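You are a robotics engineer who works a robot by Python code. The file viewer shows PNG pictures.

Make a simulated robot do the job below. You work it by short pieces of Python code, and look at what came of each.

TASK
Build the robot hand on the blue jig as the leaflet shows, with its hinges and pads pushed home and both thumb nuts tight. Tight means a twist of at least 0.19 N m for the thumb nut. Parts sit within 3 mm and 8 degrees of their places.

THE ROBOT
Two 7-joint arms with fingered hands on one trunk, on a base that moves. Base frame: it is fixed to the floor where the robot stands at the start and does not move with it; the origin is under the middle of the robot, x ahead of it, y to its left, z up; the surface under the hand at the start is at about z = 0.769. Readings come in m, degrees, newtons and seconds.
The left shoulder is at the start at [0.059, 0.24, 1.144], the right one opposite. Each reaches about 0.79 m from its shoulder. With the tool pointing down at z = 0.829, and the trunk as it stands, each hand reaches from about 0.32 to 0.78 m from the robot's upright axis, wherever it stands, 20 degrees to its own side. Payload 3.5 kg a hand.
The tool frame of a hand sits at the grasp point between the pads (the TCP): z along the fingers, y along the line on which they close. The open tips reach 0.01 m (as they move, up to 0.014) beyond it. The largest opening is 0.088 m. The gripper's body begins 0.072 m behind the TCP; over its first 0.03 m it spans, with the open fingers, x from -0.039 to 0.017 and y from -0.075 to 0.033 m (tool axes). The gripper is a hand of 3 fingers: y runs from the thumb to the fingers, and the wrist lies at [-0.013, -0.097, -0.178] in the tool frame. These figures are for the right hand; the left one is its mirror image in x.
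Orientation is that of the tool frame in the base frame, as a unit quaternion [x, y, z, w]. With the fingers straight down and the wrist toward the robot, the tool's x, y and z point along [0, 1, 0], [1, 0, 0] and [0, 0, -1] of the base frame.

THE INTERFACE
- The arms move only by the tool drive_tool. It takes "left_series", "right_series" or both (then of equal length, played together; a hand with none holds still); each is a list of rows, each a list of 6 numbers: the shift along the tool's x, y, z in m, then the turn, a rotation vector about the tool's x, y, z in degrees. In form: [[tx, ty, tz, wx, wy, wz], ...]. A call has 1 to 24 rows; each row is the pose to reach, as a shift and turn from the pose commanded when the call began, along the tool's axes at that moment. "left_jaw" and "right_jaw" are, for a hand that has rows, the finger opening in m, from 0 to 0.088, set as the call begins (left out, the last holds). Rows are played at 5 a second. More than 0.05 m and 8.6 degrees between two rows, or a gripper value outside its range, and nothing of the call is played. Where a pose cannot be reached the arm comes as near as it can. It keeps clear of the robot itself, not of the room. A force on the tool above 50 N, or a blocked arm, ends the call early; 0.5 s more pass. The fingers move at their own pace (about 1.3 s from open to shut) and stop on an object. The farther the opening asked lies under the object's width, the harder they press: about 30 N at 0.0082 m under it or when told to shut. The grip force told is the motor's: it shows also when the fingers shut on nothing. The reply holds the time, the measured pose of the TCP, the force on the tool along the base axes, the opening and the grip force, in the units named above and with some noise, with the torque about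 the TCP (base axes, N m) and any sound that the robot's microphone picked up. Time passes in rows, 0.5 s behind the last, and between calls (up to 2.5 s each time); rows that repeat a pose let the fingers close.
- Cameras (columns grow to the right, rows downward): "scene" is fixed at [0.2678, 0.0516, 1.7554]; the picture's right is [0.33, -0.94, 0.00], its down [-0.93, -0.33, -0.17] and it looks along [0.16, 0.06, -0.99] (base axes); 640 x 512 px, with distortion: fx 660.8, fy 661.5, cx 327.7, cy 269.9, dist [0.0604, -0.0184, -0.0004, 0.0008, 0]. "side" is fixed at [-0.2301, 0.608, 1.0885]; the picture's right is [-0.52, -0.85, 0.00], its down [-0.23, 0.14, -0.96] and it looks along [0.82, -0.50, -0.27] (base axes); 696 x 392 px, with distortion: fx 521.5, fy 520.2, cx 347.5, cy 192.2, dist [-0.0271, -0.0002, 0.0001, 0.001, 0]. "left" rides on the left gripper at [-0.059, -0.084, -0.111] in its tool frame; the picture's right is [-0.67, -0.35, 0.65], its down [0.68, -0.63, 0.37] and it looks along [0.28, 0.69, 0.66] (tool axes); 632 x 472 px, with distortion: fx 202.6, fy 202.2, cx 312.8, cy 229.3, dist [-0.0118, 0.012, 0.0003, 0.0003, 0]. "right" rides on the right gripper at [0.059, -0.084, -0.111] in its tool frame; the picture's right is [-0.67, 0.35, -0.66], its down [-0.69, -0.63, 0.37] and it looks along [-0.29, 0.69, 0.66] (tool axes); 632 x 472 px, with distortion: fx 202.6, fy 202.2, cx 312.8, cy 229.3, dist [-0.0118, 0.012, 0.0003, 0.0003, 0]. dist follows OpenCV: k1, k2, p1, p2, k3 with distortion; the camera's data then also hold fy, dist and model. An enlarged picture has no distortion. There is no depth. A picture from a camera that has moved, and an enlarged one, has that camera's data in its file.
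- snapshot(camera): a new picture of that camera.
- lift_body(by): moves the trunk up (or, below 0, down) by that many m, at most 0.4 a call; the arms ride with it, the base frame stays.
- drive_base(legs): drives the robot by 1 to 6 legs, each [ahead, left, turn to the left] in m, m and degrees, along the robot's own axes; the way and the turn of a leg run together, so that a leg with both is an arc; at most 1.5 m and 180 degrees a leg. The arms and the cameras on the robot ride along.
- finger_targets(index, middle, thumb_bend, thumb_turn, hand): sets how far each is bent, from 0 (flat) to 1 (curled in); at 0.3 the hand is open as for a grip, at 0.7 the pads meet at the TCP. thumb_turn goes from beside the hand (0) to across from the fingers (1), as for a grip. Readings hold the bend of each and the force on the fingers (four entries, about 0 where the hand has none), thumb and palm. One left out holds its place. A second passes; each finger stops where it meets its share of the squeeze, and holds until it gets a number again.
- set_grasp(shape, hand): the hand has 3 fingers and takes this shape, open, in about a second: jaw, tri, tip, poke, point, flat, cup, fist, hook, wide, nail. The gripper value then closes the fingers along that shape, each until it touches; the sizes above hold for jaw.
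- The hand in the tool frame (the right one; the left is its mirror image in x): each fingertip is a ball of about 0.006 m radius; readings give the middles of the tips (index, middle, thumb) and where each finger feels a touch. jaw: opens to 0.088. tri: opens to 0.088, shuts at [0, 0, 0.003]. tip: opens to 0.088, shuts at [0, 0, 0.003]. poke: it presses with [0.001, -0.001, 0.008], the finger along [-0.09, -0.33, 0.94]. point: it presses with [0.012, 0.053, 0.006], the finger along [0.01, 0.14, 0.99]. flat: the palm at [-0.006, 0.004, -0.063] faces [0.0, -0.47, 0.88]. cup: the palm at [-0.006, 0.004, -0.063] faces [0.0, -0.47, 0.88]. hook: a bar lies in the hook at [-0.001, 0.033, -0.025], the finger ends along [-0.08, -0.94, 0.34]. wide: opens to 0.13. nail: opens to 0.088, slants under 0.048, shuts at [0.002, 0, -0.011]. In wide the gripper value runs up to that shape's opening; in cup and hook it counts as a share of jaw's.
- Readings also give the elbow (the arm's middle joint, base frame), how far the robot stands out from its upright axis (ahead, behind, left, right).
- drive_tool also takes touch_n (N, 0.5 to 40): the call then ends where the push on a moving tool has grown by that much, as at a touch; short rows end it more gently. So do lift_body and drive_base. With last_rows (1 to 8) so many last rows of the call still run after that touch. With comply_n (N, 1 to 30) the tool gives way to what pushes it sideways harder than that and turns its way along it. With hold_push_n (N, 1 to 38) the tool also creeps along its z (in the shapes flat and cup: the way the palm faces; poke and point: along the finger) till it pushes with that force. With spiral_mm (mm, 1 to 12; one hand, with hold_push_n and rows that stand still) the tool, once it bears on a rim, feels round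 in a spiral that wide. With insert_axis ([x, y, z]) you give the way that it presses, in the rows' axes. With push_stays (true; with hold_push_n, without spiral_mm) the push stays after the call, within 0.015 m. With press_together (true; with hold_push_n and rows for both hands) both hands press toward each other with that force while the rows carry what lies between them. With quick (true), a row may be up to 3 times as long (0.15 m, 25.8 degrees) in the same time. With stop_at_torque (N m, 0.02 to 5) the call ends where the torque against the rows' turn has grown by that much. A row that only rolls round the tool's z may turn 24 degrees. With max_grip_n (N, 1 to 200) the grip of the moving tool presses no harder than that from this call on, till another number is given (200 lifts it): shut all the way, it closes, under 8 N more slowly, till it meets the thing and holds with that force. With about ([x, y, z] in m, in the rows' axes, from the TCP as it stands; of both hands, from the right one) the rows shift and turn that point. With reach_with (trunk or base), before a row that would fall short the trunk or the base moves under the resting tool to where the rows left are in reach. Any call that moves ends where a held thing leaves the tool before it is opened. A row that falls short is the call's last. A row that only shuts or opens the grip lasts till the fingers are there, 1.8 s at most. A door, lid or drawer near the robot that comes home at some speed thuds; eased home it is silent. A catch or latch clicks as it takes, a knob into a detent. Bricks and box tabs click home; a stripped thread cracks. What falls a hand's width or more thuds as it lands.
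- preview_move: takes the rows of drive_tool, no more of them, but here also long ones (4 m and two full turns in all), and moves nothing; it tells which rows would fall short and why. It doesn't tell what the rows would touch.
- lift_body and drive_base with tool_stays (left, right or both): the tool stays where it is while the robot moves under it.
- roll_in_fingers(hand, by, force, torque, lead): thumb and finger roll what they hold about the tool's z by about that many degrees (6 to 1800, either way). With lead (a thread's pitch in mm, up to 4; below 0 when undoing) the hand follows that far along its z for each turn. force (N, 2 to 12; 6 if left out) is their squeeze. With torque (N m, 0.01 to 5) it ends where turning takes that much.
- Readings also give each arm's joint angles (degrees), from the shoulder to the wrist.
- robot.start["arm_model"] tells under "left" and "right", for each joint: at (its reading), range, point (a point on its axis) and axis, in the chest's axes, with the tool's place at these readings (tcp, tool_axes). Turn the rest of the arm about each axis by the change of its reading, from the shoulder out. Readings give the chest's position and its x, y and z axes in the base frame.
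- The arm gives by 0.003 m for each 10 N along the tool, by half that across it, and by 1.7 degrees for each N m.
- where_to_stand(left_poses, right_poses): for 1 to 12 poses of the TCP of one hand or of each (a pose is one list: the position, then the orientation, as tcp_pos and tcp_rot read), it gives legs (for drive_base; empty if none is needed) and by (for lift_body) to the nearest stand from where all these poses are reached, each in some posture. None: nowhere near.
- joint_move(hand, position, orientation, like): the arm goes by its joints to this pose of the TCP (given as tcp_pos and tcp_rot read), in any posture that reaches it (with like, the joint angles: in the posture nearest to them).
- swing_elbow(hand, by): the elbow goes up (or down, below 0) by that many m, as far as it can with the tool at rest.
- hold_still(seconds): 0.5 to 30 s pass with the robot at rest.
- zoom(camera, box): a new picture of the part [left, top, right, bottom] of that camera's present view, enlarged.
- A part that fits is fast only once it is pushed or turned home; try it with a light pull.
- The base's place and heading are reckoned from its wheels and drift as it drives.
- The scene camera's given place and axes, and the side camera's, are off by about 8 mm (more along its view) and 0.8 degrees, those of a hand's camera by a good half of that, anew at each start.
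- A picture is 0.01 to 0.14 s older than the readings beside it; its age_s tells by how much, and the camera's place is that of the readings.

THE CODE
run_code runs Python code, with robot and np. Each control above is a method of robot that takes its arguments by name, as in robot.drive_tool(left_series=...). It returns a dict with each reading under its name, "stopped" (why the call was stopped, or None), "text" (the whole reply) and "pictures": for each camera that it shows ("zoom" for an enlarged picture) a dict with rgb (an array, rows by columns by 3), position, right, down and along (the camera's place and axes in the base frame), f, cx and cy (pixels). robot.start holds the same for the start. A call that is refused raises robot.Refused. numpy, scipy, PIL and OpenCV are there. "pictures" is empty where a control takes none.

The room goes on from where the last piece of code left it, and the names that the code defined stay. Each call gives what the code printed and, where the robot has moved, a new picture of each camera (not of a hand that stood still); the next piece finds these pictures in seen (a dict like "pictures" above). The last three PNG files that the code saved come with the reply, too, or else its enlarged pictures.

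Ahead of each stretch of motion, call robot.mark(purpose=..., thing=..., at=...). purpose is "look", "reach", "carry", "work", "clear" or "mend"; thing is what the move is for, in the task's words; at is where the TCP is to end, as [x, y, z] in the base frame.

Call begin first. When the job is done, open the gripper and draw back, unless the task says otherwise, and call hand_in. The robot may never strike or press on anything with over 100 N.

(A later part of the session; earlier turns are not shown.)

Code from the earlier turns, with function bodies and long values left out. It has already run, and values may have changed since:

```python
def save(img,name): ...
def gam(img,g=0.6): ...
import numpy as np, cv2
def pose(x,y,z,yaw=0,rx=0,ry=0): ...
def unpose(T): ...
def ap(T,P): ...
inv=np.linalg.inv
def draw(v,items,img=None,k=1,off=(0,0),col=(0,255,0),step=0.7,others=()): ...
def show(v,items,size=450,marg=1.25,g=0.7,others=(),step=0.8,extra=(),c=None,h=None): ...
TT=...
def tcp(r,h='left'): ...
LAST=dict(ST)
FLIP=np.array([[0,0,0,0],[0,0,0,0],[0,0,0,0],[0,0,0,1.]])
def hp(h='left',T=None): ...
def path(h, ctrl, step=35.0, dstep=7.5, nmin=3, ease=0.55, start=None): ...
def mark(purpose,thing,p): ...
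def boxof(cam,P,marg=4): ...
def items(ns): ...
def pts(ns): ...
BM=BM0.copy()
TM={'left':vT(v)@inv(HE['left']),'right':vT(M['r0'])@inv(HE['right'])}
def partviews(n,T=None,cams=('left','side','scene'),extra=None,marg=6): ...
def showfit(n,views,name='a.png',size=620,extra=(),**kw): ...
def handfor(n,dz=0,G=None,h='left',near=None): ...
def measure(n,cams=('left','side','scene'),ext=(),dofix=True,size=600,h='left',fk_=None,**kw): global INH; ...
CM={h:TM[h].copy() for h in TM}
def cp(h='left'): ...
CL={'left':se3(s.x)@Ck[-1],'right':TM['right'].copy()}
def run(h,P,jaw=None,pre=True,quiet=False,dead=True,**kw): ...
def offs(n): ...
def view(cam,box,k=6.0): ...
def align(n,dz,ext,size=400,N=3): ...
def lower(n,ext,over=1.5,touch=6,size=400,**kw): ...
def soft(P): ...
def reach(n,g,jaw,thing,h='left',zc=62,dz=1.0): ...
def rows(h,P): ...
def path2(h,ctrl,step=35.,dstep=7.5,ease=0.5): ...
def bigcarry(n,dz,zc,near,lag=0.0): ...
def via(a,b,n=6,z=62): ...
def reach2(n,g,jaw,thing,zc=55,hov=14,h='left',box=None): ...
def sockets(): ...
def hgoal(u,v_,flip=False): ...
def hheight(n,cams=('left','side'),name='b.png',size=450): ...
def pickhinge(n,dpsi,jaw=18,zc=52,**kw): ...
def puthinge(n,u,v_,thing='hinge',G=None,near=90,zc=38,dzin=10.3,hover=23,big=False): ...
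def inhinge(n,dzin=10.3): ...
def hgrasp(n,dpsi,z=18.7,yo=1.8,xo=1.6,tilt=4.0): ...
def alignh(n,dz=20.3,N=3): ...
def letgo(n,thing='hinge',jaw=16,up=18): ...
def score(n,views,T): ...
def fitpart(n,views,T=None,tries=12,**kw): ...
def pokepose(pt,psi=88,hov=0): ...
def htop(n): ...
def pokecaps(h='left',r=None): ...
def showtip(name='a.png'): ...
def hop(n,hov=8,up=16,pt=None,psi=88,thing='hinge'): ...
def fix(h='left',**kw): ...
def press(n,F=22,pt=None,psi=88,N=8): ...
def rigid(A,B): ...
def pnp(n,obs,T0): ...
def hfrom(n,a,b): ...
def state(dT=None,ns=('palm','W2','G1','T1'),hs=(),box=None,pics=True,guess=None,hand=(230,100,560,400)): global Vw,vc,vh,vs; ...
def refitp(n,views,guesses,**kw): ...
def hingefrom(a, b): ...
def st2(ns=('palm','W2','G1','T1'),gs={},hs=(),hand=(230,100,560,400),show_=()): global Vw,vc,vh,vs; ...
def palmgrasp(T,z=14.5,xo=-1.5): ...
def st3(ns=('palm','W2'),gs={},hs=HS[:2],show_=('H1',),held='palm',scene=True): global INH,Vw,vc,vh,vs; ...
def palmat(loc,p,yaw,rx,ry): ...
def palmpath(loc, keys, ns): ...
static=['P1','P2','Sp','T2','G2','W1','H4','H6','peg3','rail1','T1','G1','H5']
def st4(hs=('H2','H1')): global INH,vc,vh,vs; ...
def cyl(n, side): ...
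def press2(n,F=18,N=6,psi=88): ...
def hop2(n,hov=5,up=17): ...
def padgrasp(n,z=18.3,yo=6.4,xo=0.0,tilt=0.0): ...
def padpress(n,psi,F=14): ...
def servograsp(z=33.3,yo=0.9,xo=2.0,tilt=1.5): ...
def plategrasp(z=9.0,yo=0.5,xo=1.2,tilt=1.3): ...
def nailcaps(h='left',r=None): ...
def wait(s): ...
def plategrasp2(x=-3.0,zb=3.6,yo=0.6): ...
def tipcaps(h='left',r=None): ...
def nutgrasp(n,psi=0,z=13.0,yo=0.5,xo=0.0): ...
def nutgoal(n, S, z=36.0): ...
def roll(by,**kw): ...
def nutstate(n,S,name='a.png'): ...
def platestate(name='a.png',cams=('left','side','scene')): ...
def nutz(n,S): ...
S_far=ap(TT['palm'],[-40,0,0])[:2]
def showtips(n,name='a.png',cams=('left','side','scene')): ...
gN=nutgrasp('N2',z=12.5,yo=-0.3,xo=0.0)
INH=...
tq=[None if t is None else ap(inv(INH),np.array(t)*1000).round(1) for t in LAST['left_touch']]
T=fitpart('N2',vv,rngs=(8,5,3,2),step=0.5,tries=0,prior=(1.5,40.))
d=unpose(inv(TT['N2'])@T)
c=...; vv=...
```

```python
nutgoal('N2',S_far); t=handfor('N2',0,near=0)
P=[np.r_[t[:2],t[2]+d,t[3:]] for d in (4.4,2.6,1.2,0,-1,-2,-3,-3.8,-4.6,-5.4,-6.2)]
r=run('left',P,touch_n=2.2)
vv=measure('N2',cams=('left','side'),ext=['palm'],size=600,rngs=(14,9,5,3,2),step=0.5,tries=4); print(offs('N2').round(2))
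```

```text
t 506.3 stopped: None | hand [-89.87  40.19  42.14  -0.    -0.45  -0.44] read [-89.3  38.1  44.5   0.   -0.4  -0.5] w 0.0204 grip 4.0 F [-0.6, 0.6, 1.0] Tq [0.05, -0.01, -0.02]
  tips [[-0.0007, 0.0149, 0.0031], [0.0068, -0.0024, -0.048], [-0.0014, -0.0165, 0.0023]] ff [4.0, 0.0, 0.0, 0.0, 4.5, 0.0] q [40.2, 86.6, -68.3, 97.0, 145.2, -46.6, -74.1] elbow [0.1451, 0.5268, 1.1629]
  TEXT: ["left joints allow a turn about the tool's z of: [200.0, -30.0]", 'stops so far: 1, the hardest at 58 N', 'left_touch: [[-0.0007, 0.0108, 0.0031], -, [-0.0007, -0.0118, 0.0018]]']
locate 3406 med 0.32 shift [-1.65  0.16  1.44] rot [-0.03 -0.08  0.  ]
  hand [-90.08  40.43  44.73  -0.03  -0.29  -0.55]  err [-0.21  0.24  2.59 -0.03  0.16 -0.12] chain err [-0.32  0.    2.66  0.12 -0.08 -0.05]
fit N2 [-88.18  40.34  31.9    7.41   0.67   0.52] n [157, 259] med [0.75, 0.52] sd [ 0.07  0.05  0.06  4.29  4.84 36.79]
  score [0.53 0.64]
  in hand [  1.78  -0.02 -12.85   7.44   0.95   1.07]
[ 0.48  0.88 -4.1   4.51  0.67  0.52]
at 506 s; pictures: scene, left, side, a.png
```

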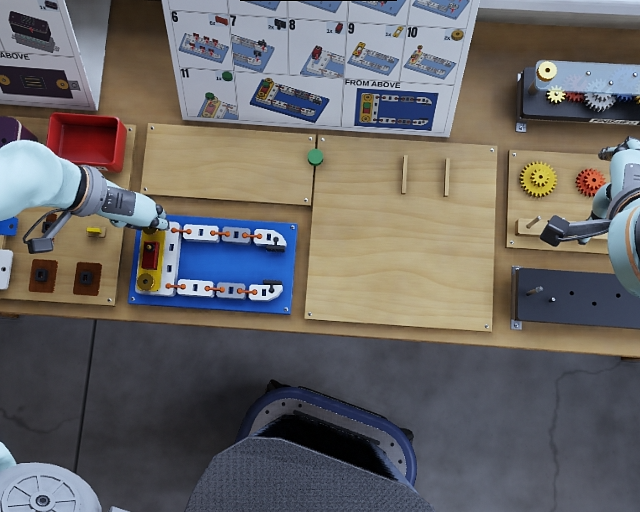

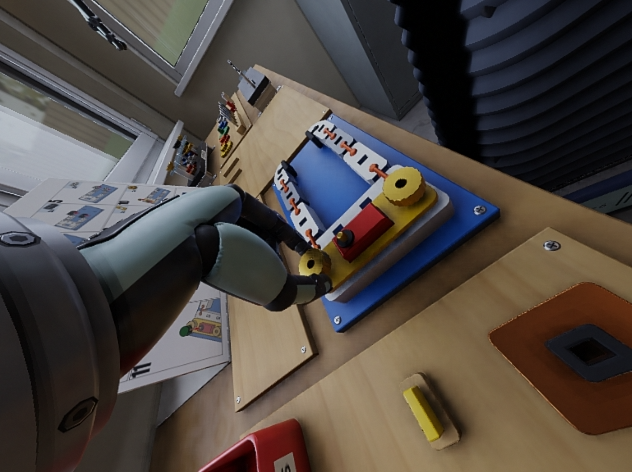

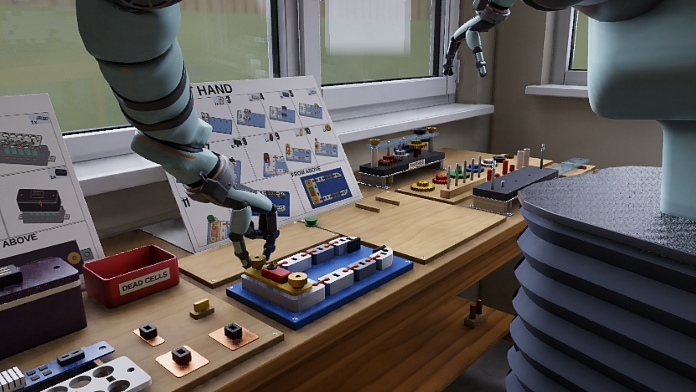

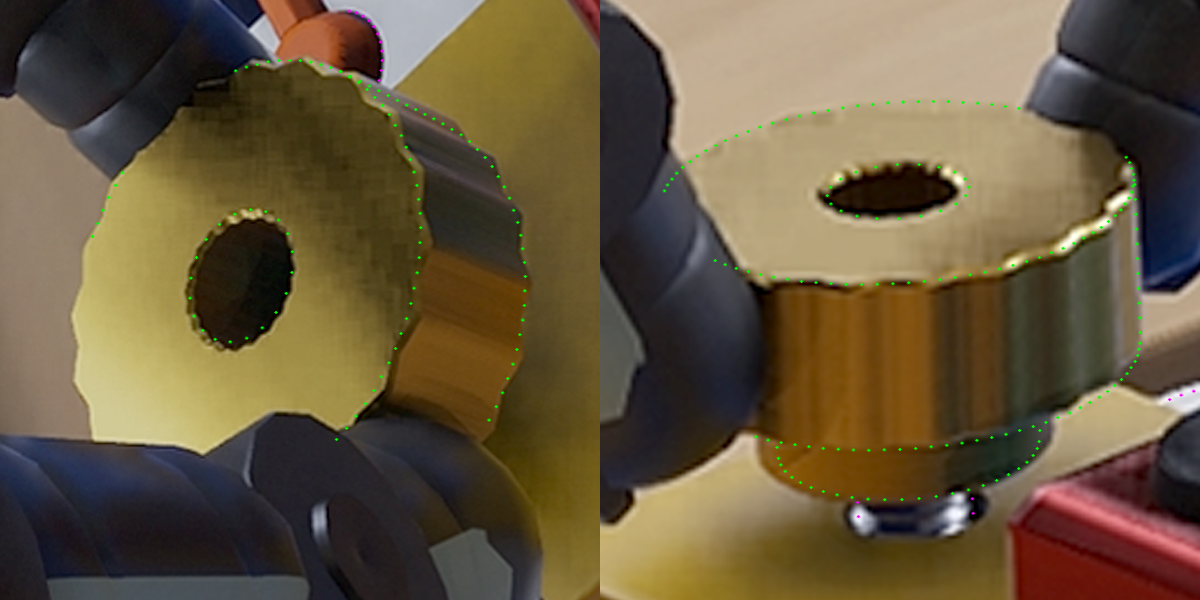

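```python
mark('work','thumb nut',cp()-[0,0,3.2,0,0,0])
c=cp(); g=np.r_[c[0]+1.0,40.2,c[2]+0.3,0,0,0]
r=run('left',[g],quiet=True); fix(held='N2')
r=roll(940,force=6,torque=0.1,lead=1.0)
S_far=np.array([-88.2,40.2]); nutstate('N2',S_far); platestate('b.png',cams=('side','scene'))
```

```text
locate 3473 med 0.38 shift [-1.48 -0.01  0.52] rot [-0.06 -0.03  0.06]
  hand [-89.38  39.93  43.88   0.09   0.12  -0.01]  err [-0.36 -0.27 -0.38  0.09  0.12 -0.01] chain err [-0.55 -0.36  0.87  0.17 -0.07  0.05]
t 564.1 stopped: None | hand [-88.66  39.52  41.88   0.09   0.1   -0.12] read [-87.6  36.9  41.4   0.1  -0.   -0.1] w 0.028 grip 0.1 F [-0.5, 0.0, -0.6] Tq [-0.02, -0.02, 0.0]
  tips [[-0.0001, 0.02, 0.0033], [0.0072, -0.0021, -0.0407], [0.0, -0.021, 0.0016]] ff [0.0, 0.1, 0.0, 0.0, 0.0, 0.1] q [40.2, 86.6, -68.6, 97.7, 143.7, -45.6, -73.5] elbow [0.1457, 0.527, 1.1621]
  TEXT: ['stops so far: 1, the hardest at 58 N', 'fingers rolled: 940.0', 'strokes: 29']
stops so far: 1, the hardest at 58 N
fingers rolled: 940.0
strokes: 29
locate 3146 med 0.41 shift [-1.33 -0.78  0.85] rot [-0.26 -0.15  0.05]
  hand [-89.06  39.24  42.23   0.16   0.24   0.03]  err [-0.39 -0.28  0.35  0.07  0.15  0.15] chain err [-0.39 -0.28  0.35  0.15  0.15  0.08]
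N2 [-87.86  40.07  29.09  -1.19  -0.35  -0.22] [0.53 0.66]
tips rel nut [[ 18.8  -0.9   9.8]
 [-22.2  -0.9  11.5]]
plate [-87.66   0.47  24.04 -90.44   0.02  -1.88] [0.66 0.85]
[np.float64(24.02), np.float64(24.03), np.float64(24.06), np.float64(24.07)]
at 564 s; pictures: scene, left, side, a.png, b.png
```

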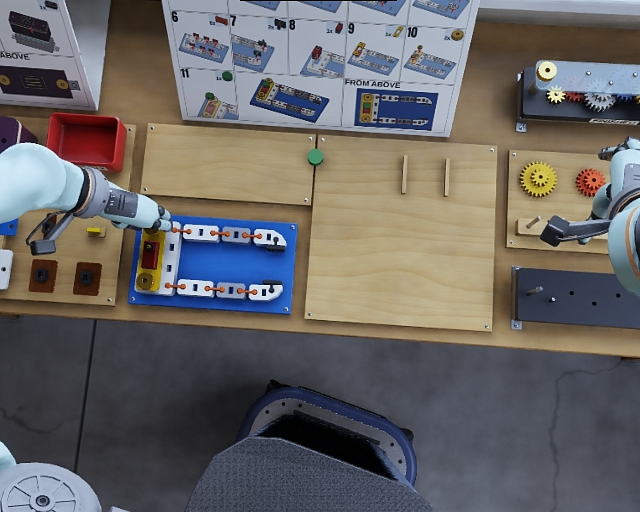

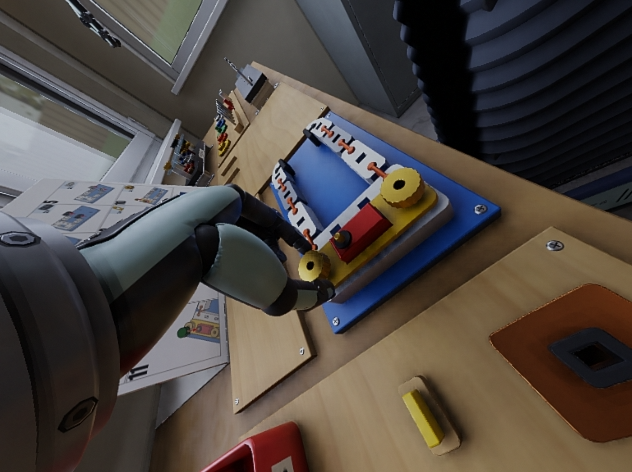

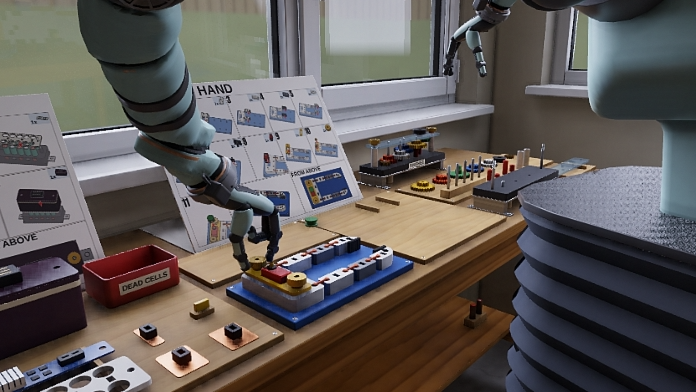

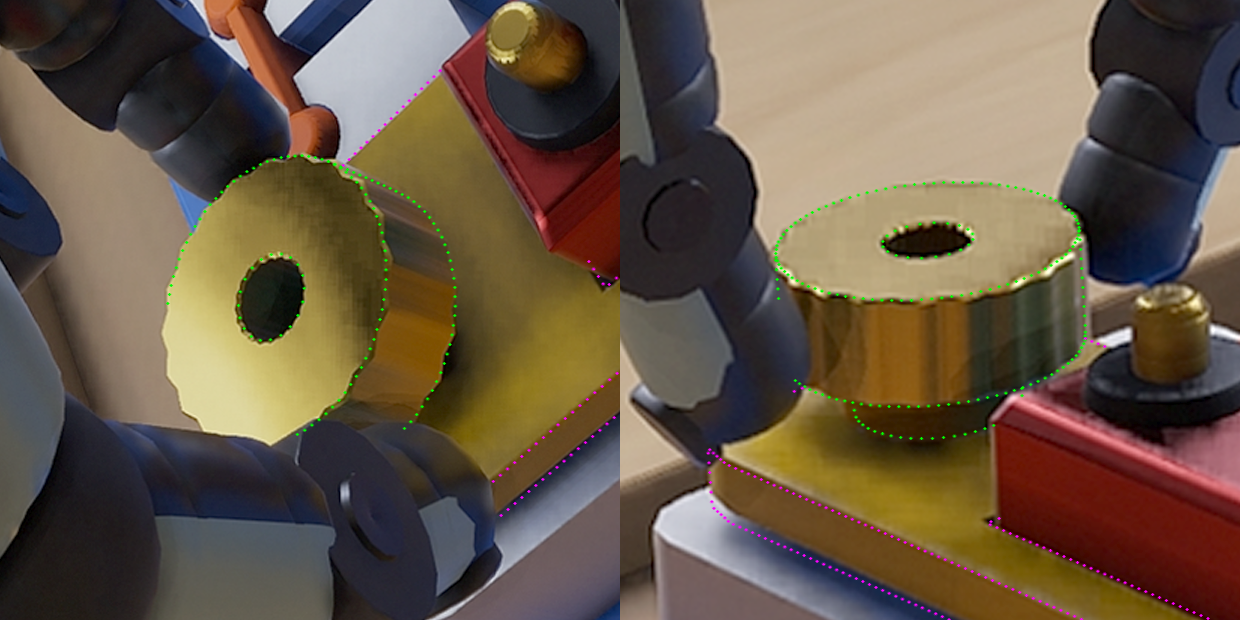

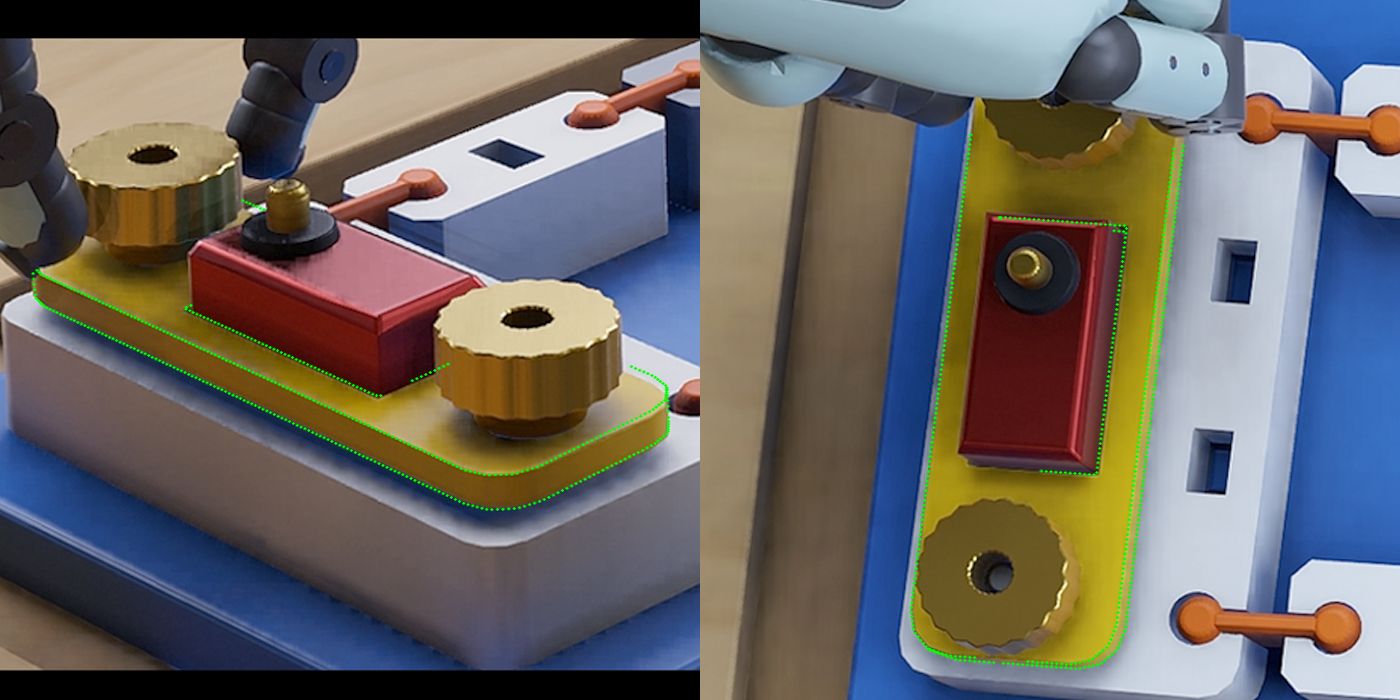

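```python
TT['plate']=pose(-87.9,0.1,23.6,-90.2)
CM['left']=TM['left'].copy(); CL['left']=TM['left'].copy()
g=np.r_[TT['N2'][0,3]-0.4,TT['N2'][1,3]+0.1,41.6,0,0,0]
r=run('left',[g],quiet=True); fix(held='N2')
r=roll(400,force=12,torque=0.26,lead=1.0)
print(r['text'])
nutstate('N2',S_far); print(nutz('N2',S_far)); platestate('b.png',cams=('side','scene'))
```

```text
locate 3213 med 0.38 shift [-0.65 -1.03  0.33] rot [-0.13 -0.08  0.08]
  hand [-88.25  39.61  41.16   0.09   0.14  -0.01]  err [ 0.01 -0.55 -0.44  0.09  0.14 -0.01] chain err [ 0.01 -0.55 -0.44  0.14 -0.01  0.09]
t 601.0 stopped: the grip shut on nothing | hand [ -73.41   29.33   46.76 -173.63   -0.49   -0.09] read [ -73.2   28.    45.5 -173.6   -0.3    0. ] w 0.0 grip 10.4 F [0.5, 0.2, 0.7] Tq [0.0, 0.0, -0.01]
  tips [[-0.0014, 0.0027, 0.0024], [0.0074, -0.0025, -0.049], [0.0019, -0.0051, 0.0021]] ff [0.1, 0.0, 0.0, 0.0, 0.1, 0.0] q [53.4, 63.9, -71.8, 107.4, 113.2, -136.2, -139.2] elbow [0.2377, 0.4652, 1.1012]
  TEXT: ['stops so far: 1, the hardest at 58 N', 'fingers rolled: 355.0', 'strokes: 9', 'stopped: the grip shut on nothing', 'left_mean force: [0.12, 0.45, 1.27]']
stops so far: 1, the hardest at 58 N
fingers rolled: 355.0
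strokes: 9
stopped: the grip shut on nothing
time: 601.0
left_tcp_pos: [0.3799, 0.3533, 0.8145]
left_tcp_rot: [-0.194, 0.981, 0.0, -0.003]
left_wrist_force: [0.5, 0.2, 0.7]
left_mean force: [0.12, 0.45, 1.27]
left_wrist_torque: [0.0, 0.0, -0.01]
left_width: 0.0
left_grip_force: 10.4
left_shape: tip
left_bend: [0.7, 1.0, 0.7, 1.0]
left_finger forces: [0.1, 0.0, 0.0, 0.0, 0.1, 0.0]
left_fingertips: [[-0.0014, 0.0027, 0.0024], [0.0074, -0.0025, -0.049], [0.0019, -0.0051, 0.0021]]
left_joint angles: [53.4, 63.9, -71.8, 107.4, 113.2, -136.2, -139.2]
left_elbow: [0.2377, 0.4652, 1.1012]
right_tcp_pos: [0.5583, -0.1623, 1.0347]
right_tcp_rot: [0.706, 0.708, -0.001, -0.001]
right_wrist_force: [0.4, -0.6, 0.8]
right_mean force: [-0.07, 0.14, 0.0]
right_wrist_torque: [-0.02, -0.01, 0.01]
right_width: 0.0877
right_grip_force: 0.0
right_shape: jaw
right_bend: [0.3, 0.3, 0.3, 0.97]
right_finger forces: [0.0, 0.0, 0.1, 0.1, 0.0, 0.0]
right_fingertips: [[0.0052, 0.0494, 0.0015], [-0.0089, 0.0496, 0.003], [0.0001, -0.0493, 0.0021]]
right_joint angles: [100.0, 63.1, -88.9, 106.0, -135.0, 74.8, -127.2]
right_elbow: [0.3002, -0.4064, 1.2686]
trunk travel left (down, up): [-0.256, 0.198]
robot x, y, heading: [0.0033, 0.0007, 0.1]
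stands out: [0.622, 0.23, 0.535, 0.48]
chest position: [0.006, 0.0, 1.1803]
chest axes: [[0.9941, 0.0022, -0.1084], [-0.0023, 1.0, -0.0004], [0.1084, 0.0006, 0.9941]]
stops so far: 1, the hardest at 58 N
fingers rolled: 355.0
strokes: 9
stopped: the grip shut on nothing
locate 1034 med 0.89 shift [-1.02  2.19 -2.69] rot [-0.68 -0.2   0.04]
  hand [ -72.65   30.49   43.3  -173.14   -0.78   -0.33]  err [ 0.75  1.16 -3.46  0.5  -0.29 -0.24] chain err [ 0.75  1.16 -3.46 -0.29 -0.24  0.5 ]
N2 [-89.37  40.08  29.43   5.62  -0.12   3.71] [0.13 0.26]
tips rel nut [[ 13.9  -8.5  11.4]
 [ 22.  -10.9  11.8]]
(np.float64(29.314), np.float64(-0.13))
plate [-88.56   0.53  24.39 -88.32   0.96   0.24] [0.36 0.23]
[np.float64(23.72), np.float64(23.94), np.float64(24.85), np.float64(25.07)]
at 601 s; pictures: scene, left, side, a.png, b.png
```

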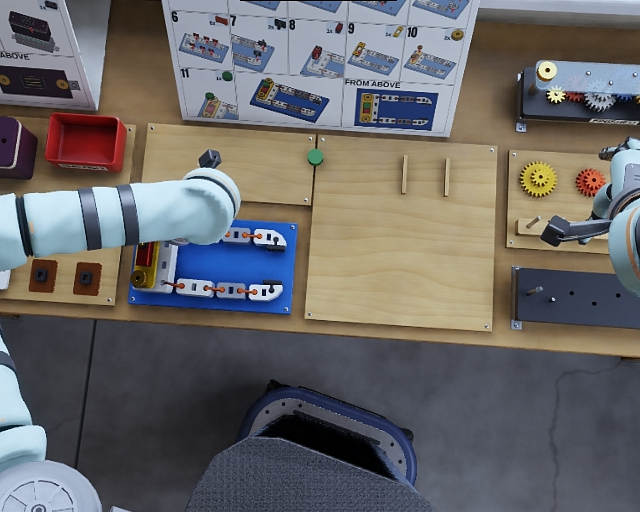

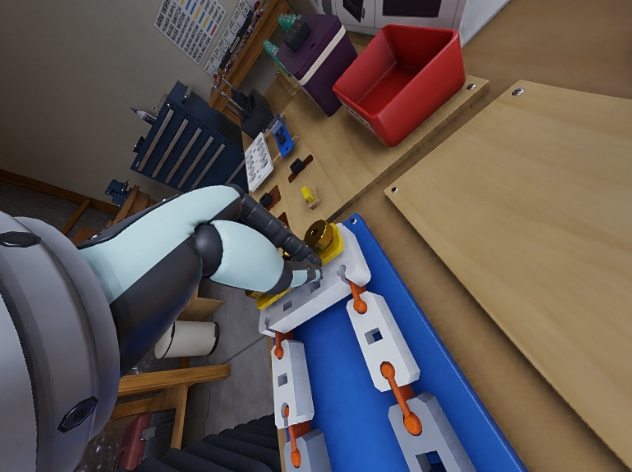

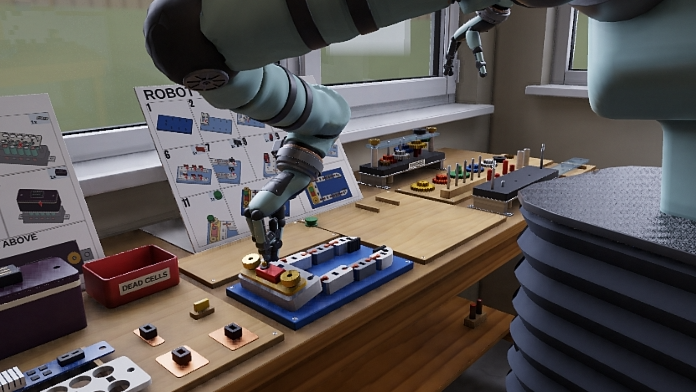

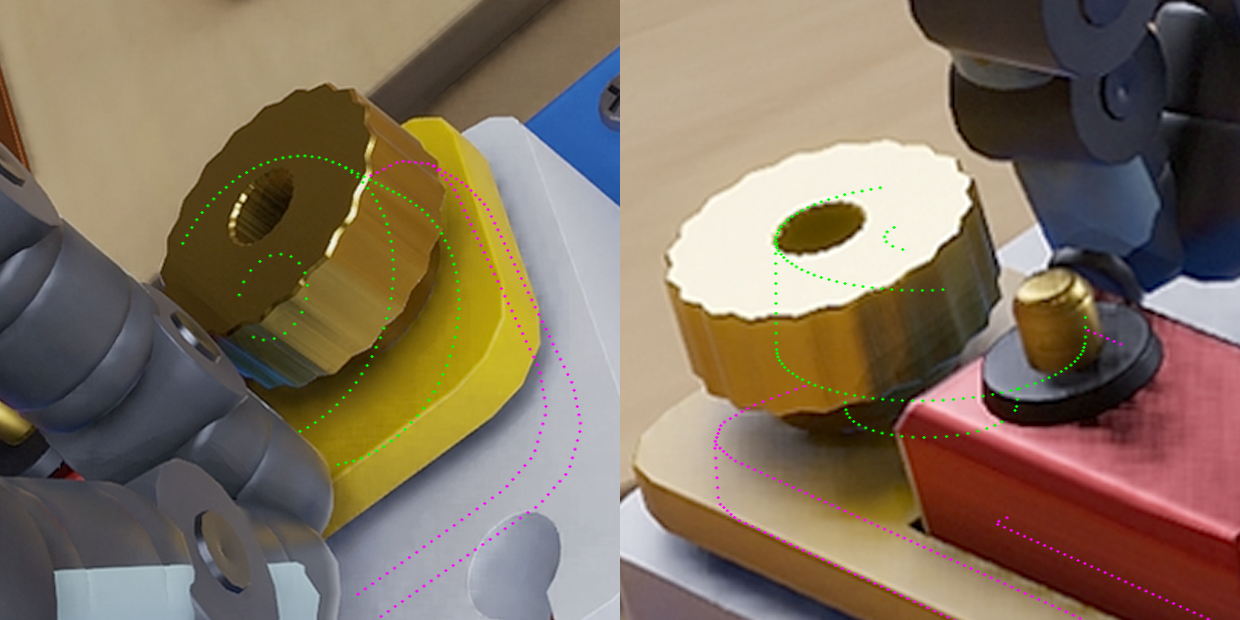

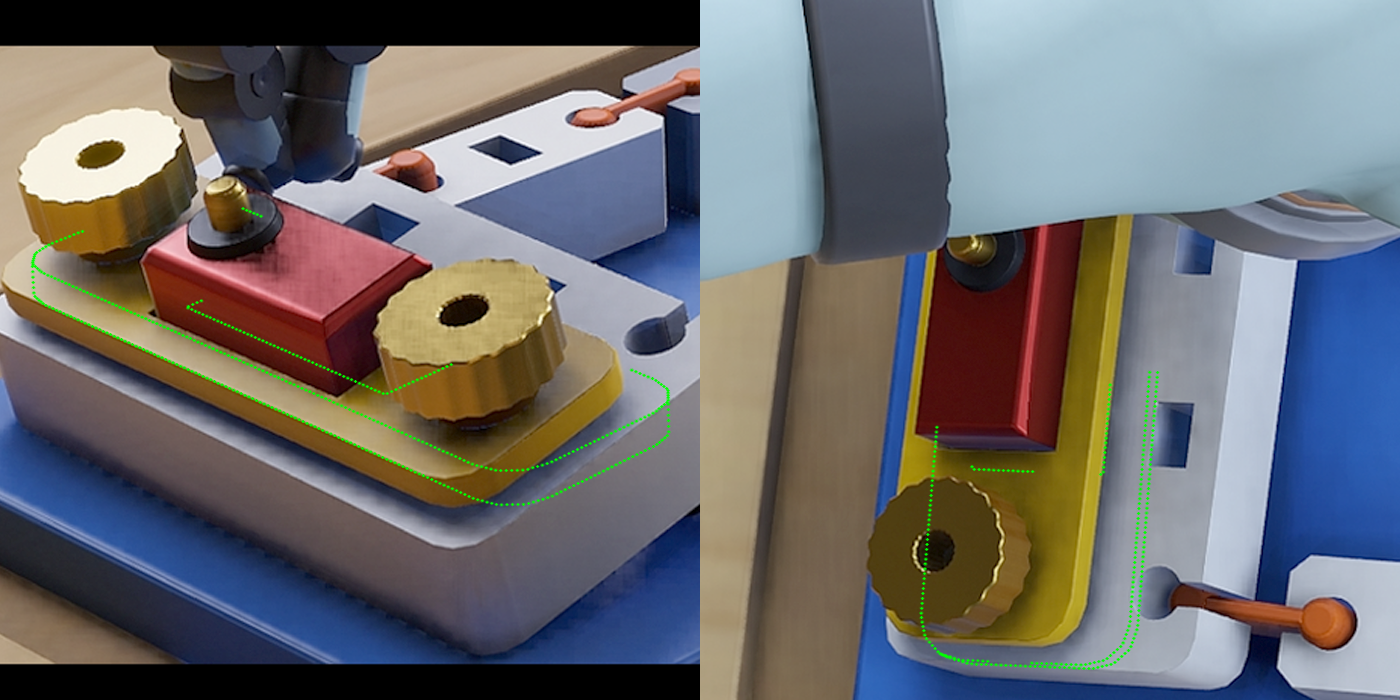

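```python
import inspect
print(list(TT.keys()))
for n in TT: print(n, np.round(unpose(TT[n]),1))
```

```text
['W1', 'W2', 'G1', 'G2', 'T1', 'T2', 'palm', 'H1', 'H2', 'H3', 'H4', 'H5', 'H6', 'P1', 'P2', 'servo', 'N1', 'N2', 'Sp', 'peg0', 'peg1', 'peg2', 'peg3', 'peg4', 'peg5', 'peg6', 'peg7', 'rail1', 'rail2', 'plate']
W1 [-19.8  42.    3.    0.3   0.    0. ]
W2 [-19.9 -42.3   3.  179.2  -0.1  -0.1]
G1 [ 33.1 -42.2   3.   -1.6   0.    0. ]
G2 [33.1 41.9  3.  -1.1  0.   0. ]
T1 [ 82.  -41.8   3.    3.    0.    0. ]
T2 [82.3 41.9  3.   0.7  0.   0. ]
palm [-88.2  -0.5   3.  -89.3   0.    0. ]
H1 [-48.8  42.2   3.    0.5   0.    0. ]
H2 [-49.1 -41.8   3.    1.    0.    0. ]
H3 [  8.9 -42.2   3.    3.4   0.    0. ]
H4 [ 9.5 42.3  3.  -0.6  0.   0. ]
H5 [ 57.6 -42.6   3.    2.    0.    0. ]
H6 [57.3 41.6  3.   1.5  0.   0. ]
P1 [  93.1   39.3    3.  -179.     0.     0. ]
P2 [ 92.8 -37.4   3.1  -0.6   0.    0. ]
servo [-88.2  -0.5   3.   90.7   0.    0. ]
N1 [-88.  -40.9  28.8  -0.8   0.   -0.1]
N2 [-89.4  40.1  29.4   5.6  -0.1   3.7]
Sp [142.  175.5   0.   -0.7   0.    0. ]
peg0 [-61.  16.   3.   0.   0.   0.]
peg1 [-61. -16.   3.   0.   0.   0.]
peg2 [-20.  42.   3.   0.   0.   0.]
peg3 [-20. -42.   3.   0.   0.   0.]
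peg4 [33. 42.  3.  0.  0.  0.]
peg5 [ 33. -42.   3.   0.   0.   0.]
peg6 [82. 42.  3.  0.  0.  0.]
peg7 [ 82. -42.   3.   0.   0.   0.]
rail1 [281.4 157.2   0.    0.    0.    0. ]
rail2 [346.3 156.5   0.    0.    0.    0. ]
plate [-88.6   0.5  24.4 -88.3   1.    0.2]
at 601 s; pictures: none, as the robot has not moved
```

```python
print(hp('left').round(1), cp('left').round(1))
fix(ns=static)
P=np.array([[x,y,z] for x in (-120,-30) for y in (-65,65) for z in (0,60)],float)
vv=[view(c,boxof(c,P,4),6) for c in ('left','side','scene')]
for i,w in enumerate(vv):
    save(show(w,[],1000),f'v{i}.png')
print(hp('left').round(1))
```

```text
[ -72.7   30.5   43.3 -173.1   -0.8   -0.3] [ -72.7   30.5   43.3 -173.1   -0.8   -0.3]
locate 515 med 0.81 shift [ 0.39  2.78 -3.54] rot [-0.37 -0.71  0.13]
  hand [ -72.28   30.58   43.51 -173.22   -1.11    0.17]  err [ 1.13  1.25 -3.25  0.41 -0.62  0.26] chain err [ 1.13  1.25 -3.25 -0.62  0.27  0.41]
Traceback (most recent call last):
  File "code165", line 6, in <module>
    save(show(w,[],1000),f'v{i}.png')
         ~~~~^^^^^^^^^^^
ValueError: need at least one array to concatenate
at 601 s; pictures: 2966_zoom.png, 2967_zoom.png, 2968_zoom.png
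```

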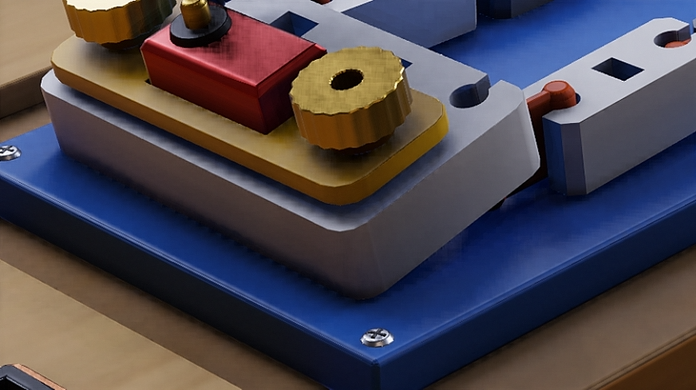

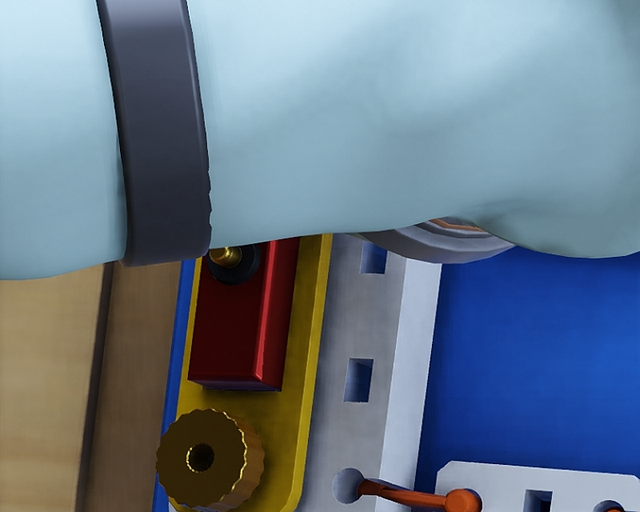

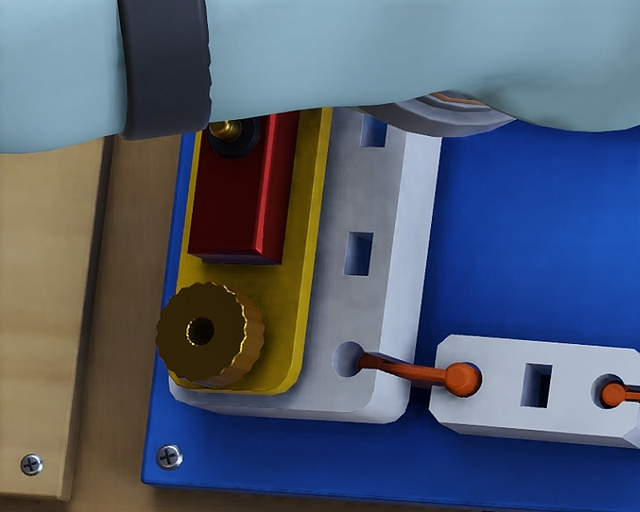

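```python
vv=partviews('palm',cams=('left','side','scene'),marg=14)
refitp('palm',vv,[(-88+du,0,3+20*np.sin(np.radians(a)),-90,0,-a) for a in (10,13,16,19) for du in (0,-2)],rngs=(10,6,3,2))
showfit('palm',vv,'a.png',660,marg=1.2)
```

```text
palm [-87.04   2.46   7.16 -90.8   -0.21 -13.72] [0.71 0.49 0.14]
at 601 s; pictures: a.png
```

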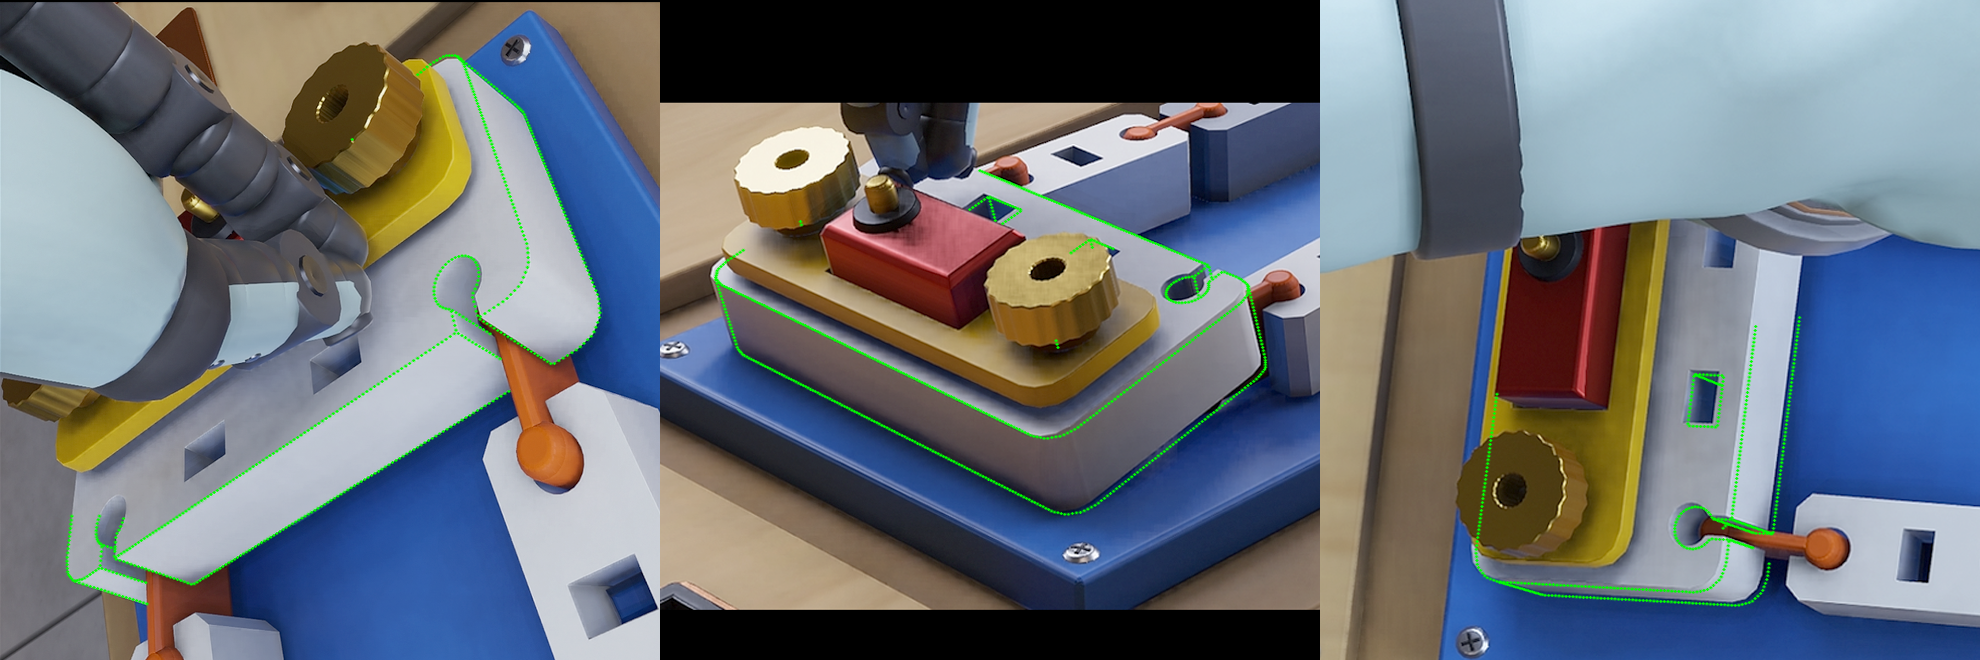

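```python
A_=[[-125,-72,0],[30,72,0],[-125,72,60],[30,-72,60],[-125,-72,60],[30,72,50],[30,-72,0],[-125,72,0]]
vs=view('side',boxof('side',A_,3)); vc=view('scene',boxof('scene',A_,3)); vh=view('left',boxof('left',pts(['palm','W2','W1']),8),6)
Tp0=pose(-88.2,-0.5,3,-89.3)
for n in ('servo','plate','N1','N2'): TT[n]=TT['palm']@inv(Tp0)@TT[n]
refitp('palm',[vs,vc,vh],[unpose(TT['palm'])],rngs=(6,3,2))
for n in ('W1','W2'): refitp(n,[vs,vc,vh],[unpose(TT[n])],rngs=(8,5,3,2))
for n,sg in (('H1',1),('H2',-1)):
    refitp(n,[vs,vc,vh],[(-49+du,42*sg+1,z,y,0,ry) for z in (3,5,7) for y in (-10,-3) for ry in (0,-8,8) for du in (0,)],rngs=(7,4,2.5,2),step=0.5,prior=(2.,60.))
    print('  cyl', [ap(TT[n],[x,0,z]).round(1) for x in (-11,11) for z in (0,20)])
print(' | '.join('%s %s'%(nm,ap(TT['palm'],l).round(1)) for nm,l in (('near hole',(16,27,0)),('far hole',(-16,27,0)),('near sock',(42,28,0)),('far sock',(-42,28,0)))))
for w,nm in ((vs,'a.png'),(vc,'b.png'),(vh,'c.png')):
    img=gam(w['rgb'],0.7); draw(w,items(['palm','W2','W1','H1','H2']),img,step=1.5); save(img,nm); print(img.shape)
```

```text
palm [-86.98   2.8    7.15 -90.85  -0.21 -13.84] [0.52 0.35 0.58]
W1 [-19.11  42.34   3.44  -0.72   0.68  -2.03] [0.43 0.52]
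W2 [-20.45 -41.77   4.27 179.1   -1.51  -0.02] [0.28 0.59 0.17]
H1 [-48.37  42.71   4.01  -5.25  -0.97  -4.92] [0.5  0.93]
  cyl [array([-59.3,  43.7,   3.1]), array([-61.,  44.,  23.]), array([-37.5,  41.7,   5. ]), array([-39.2,  42.1,  24.9])]
H2 [-48.85 -40.53   4.99  -4.    -1.43  -4.23] [0.56 0.64 0.88]
  cyl [array([-59.8, -39.8,   4.2]), array([-61.3, -39.3,  24.1]), array([-37.9, -41.3,   5.8]), array([-39.4, -40.8,  25.8])]
near hole [-61.  -13.6  13.6] | far hole [-60.5  18.4  13.6] | near sock [-60.4 -39.6  13.9] | far sock [-59.2  44.4  13.9]
(641, 996, 3)
(701, 789, 3)
(1336, 1090, 3)
at 601 s; pictures: a.png, b.png, c.png
```

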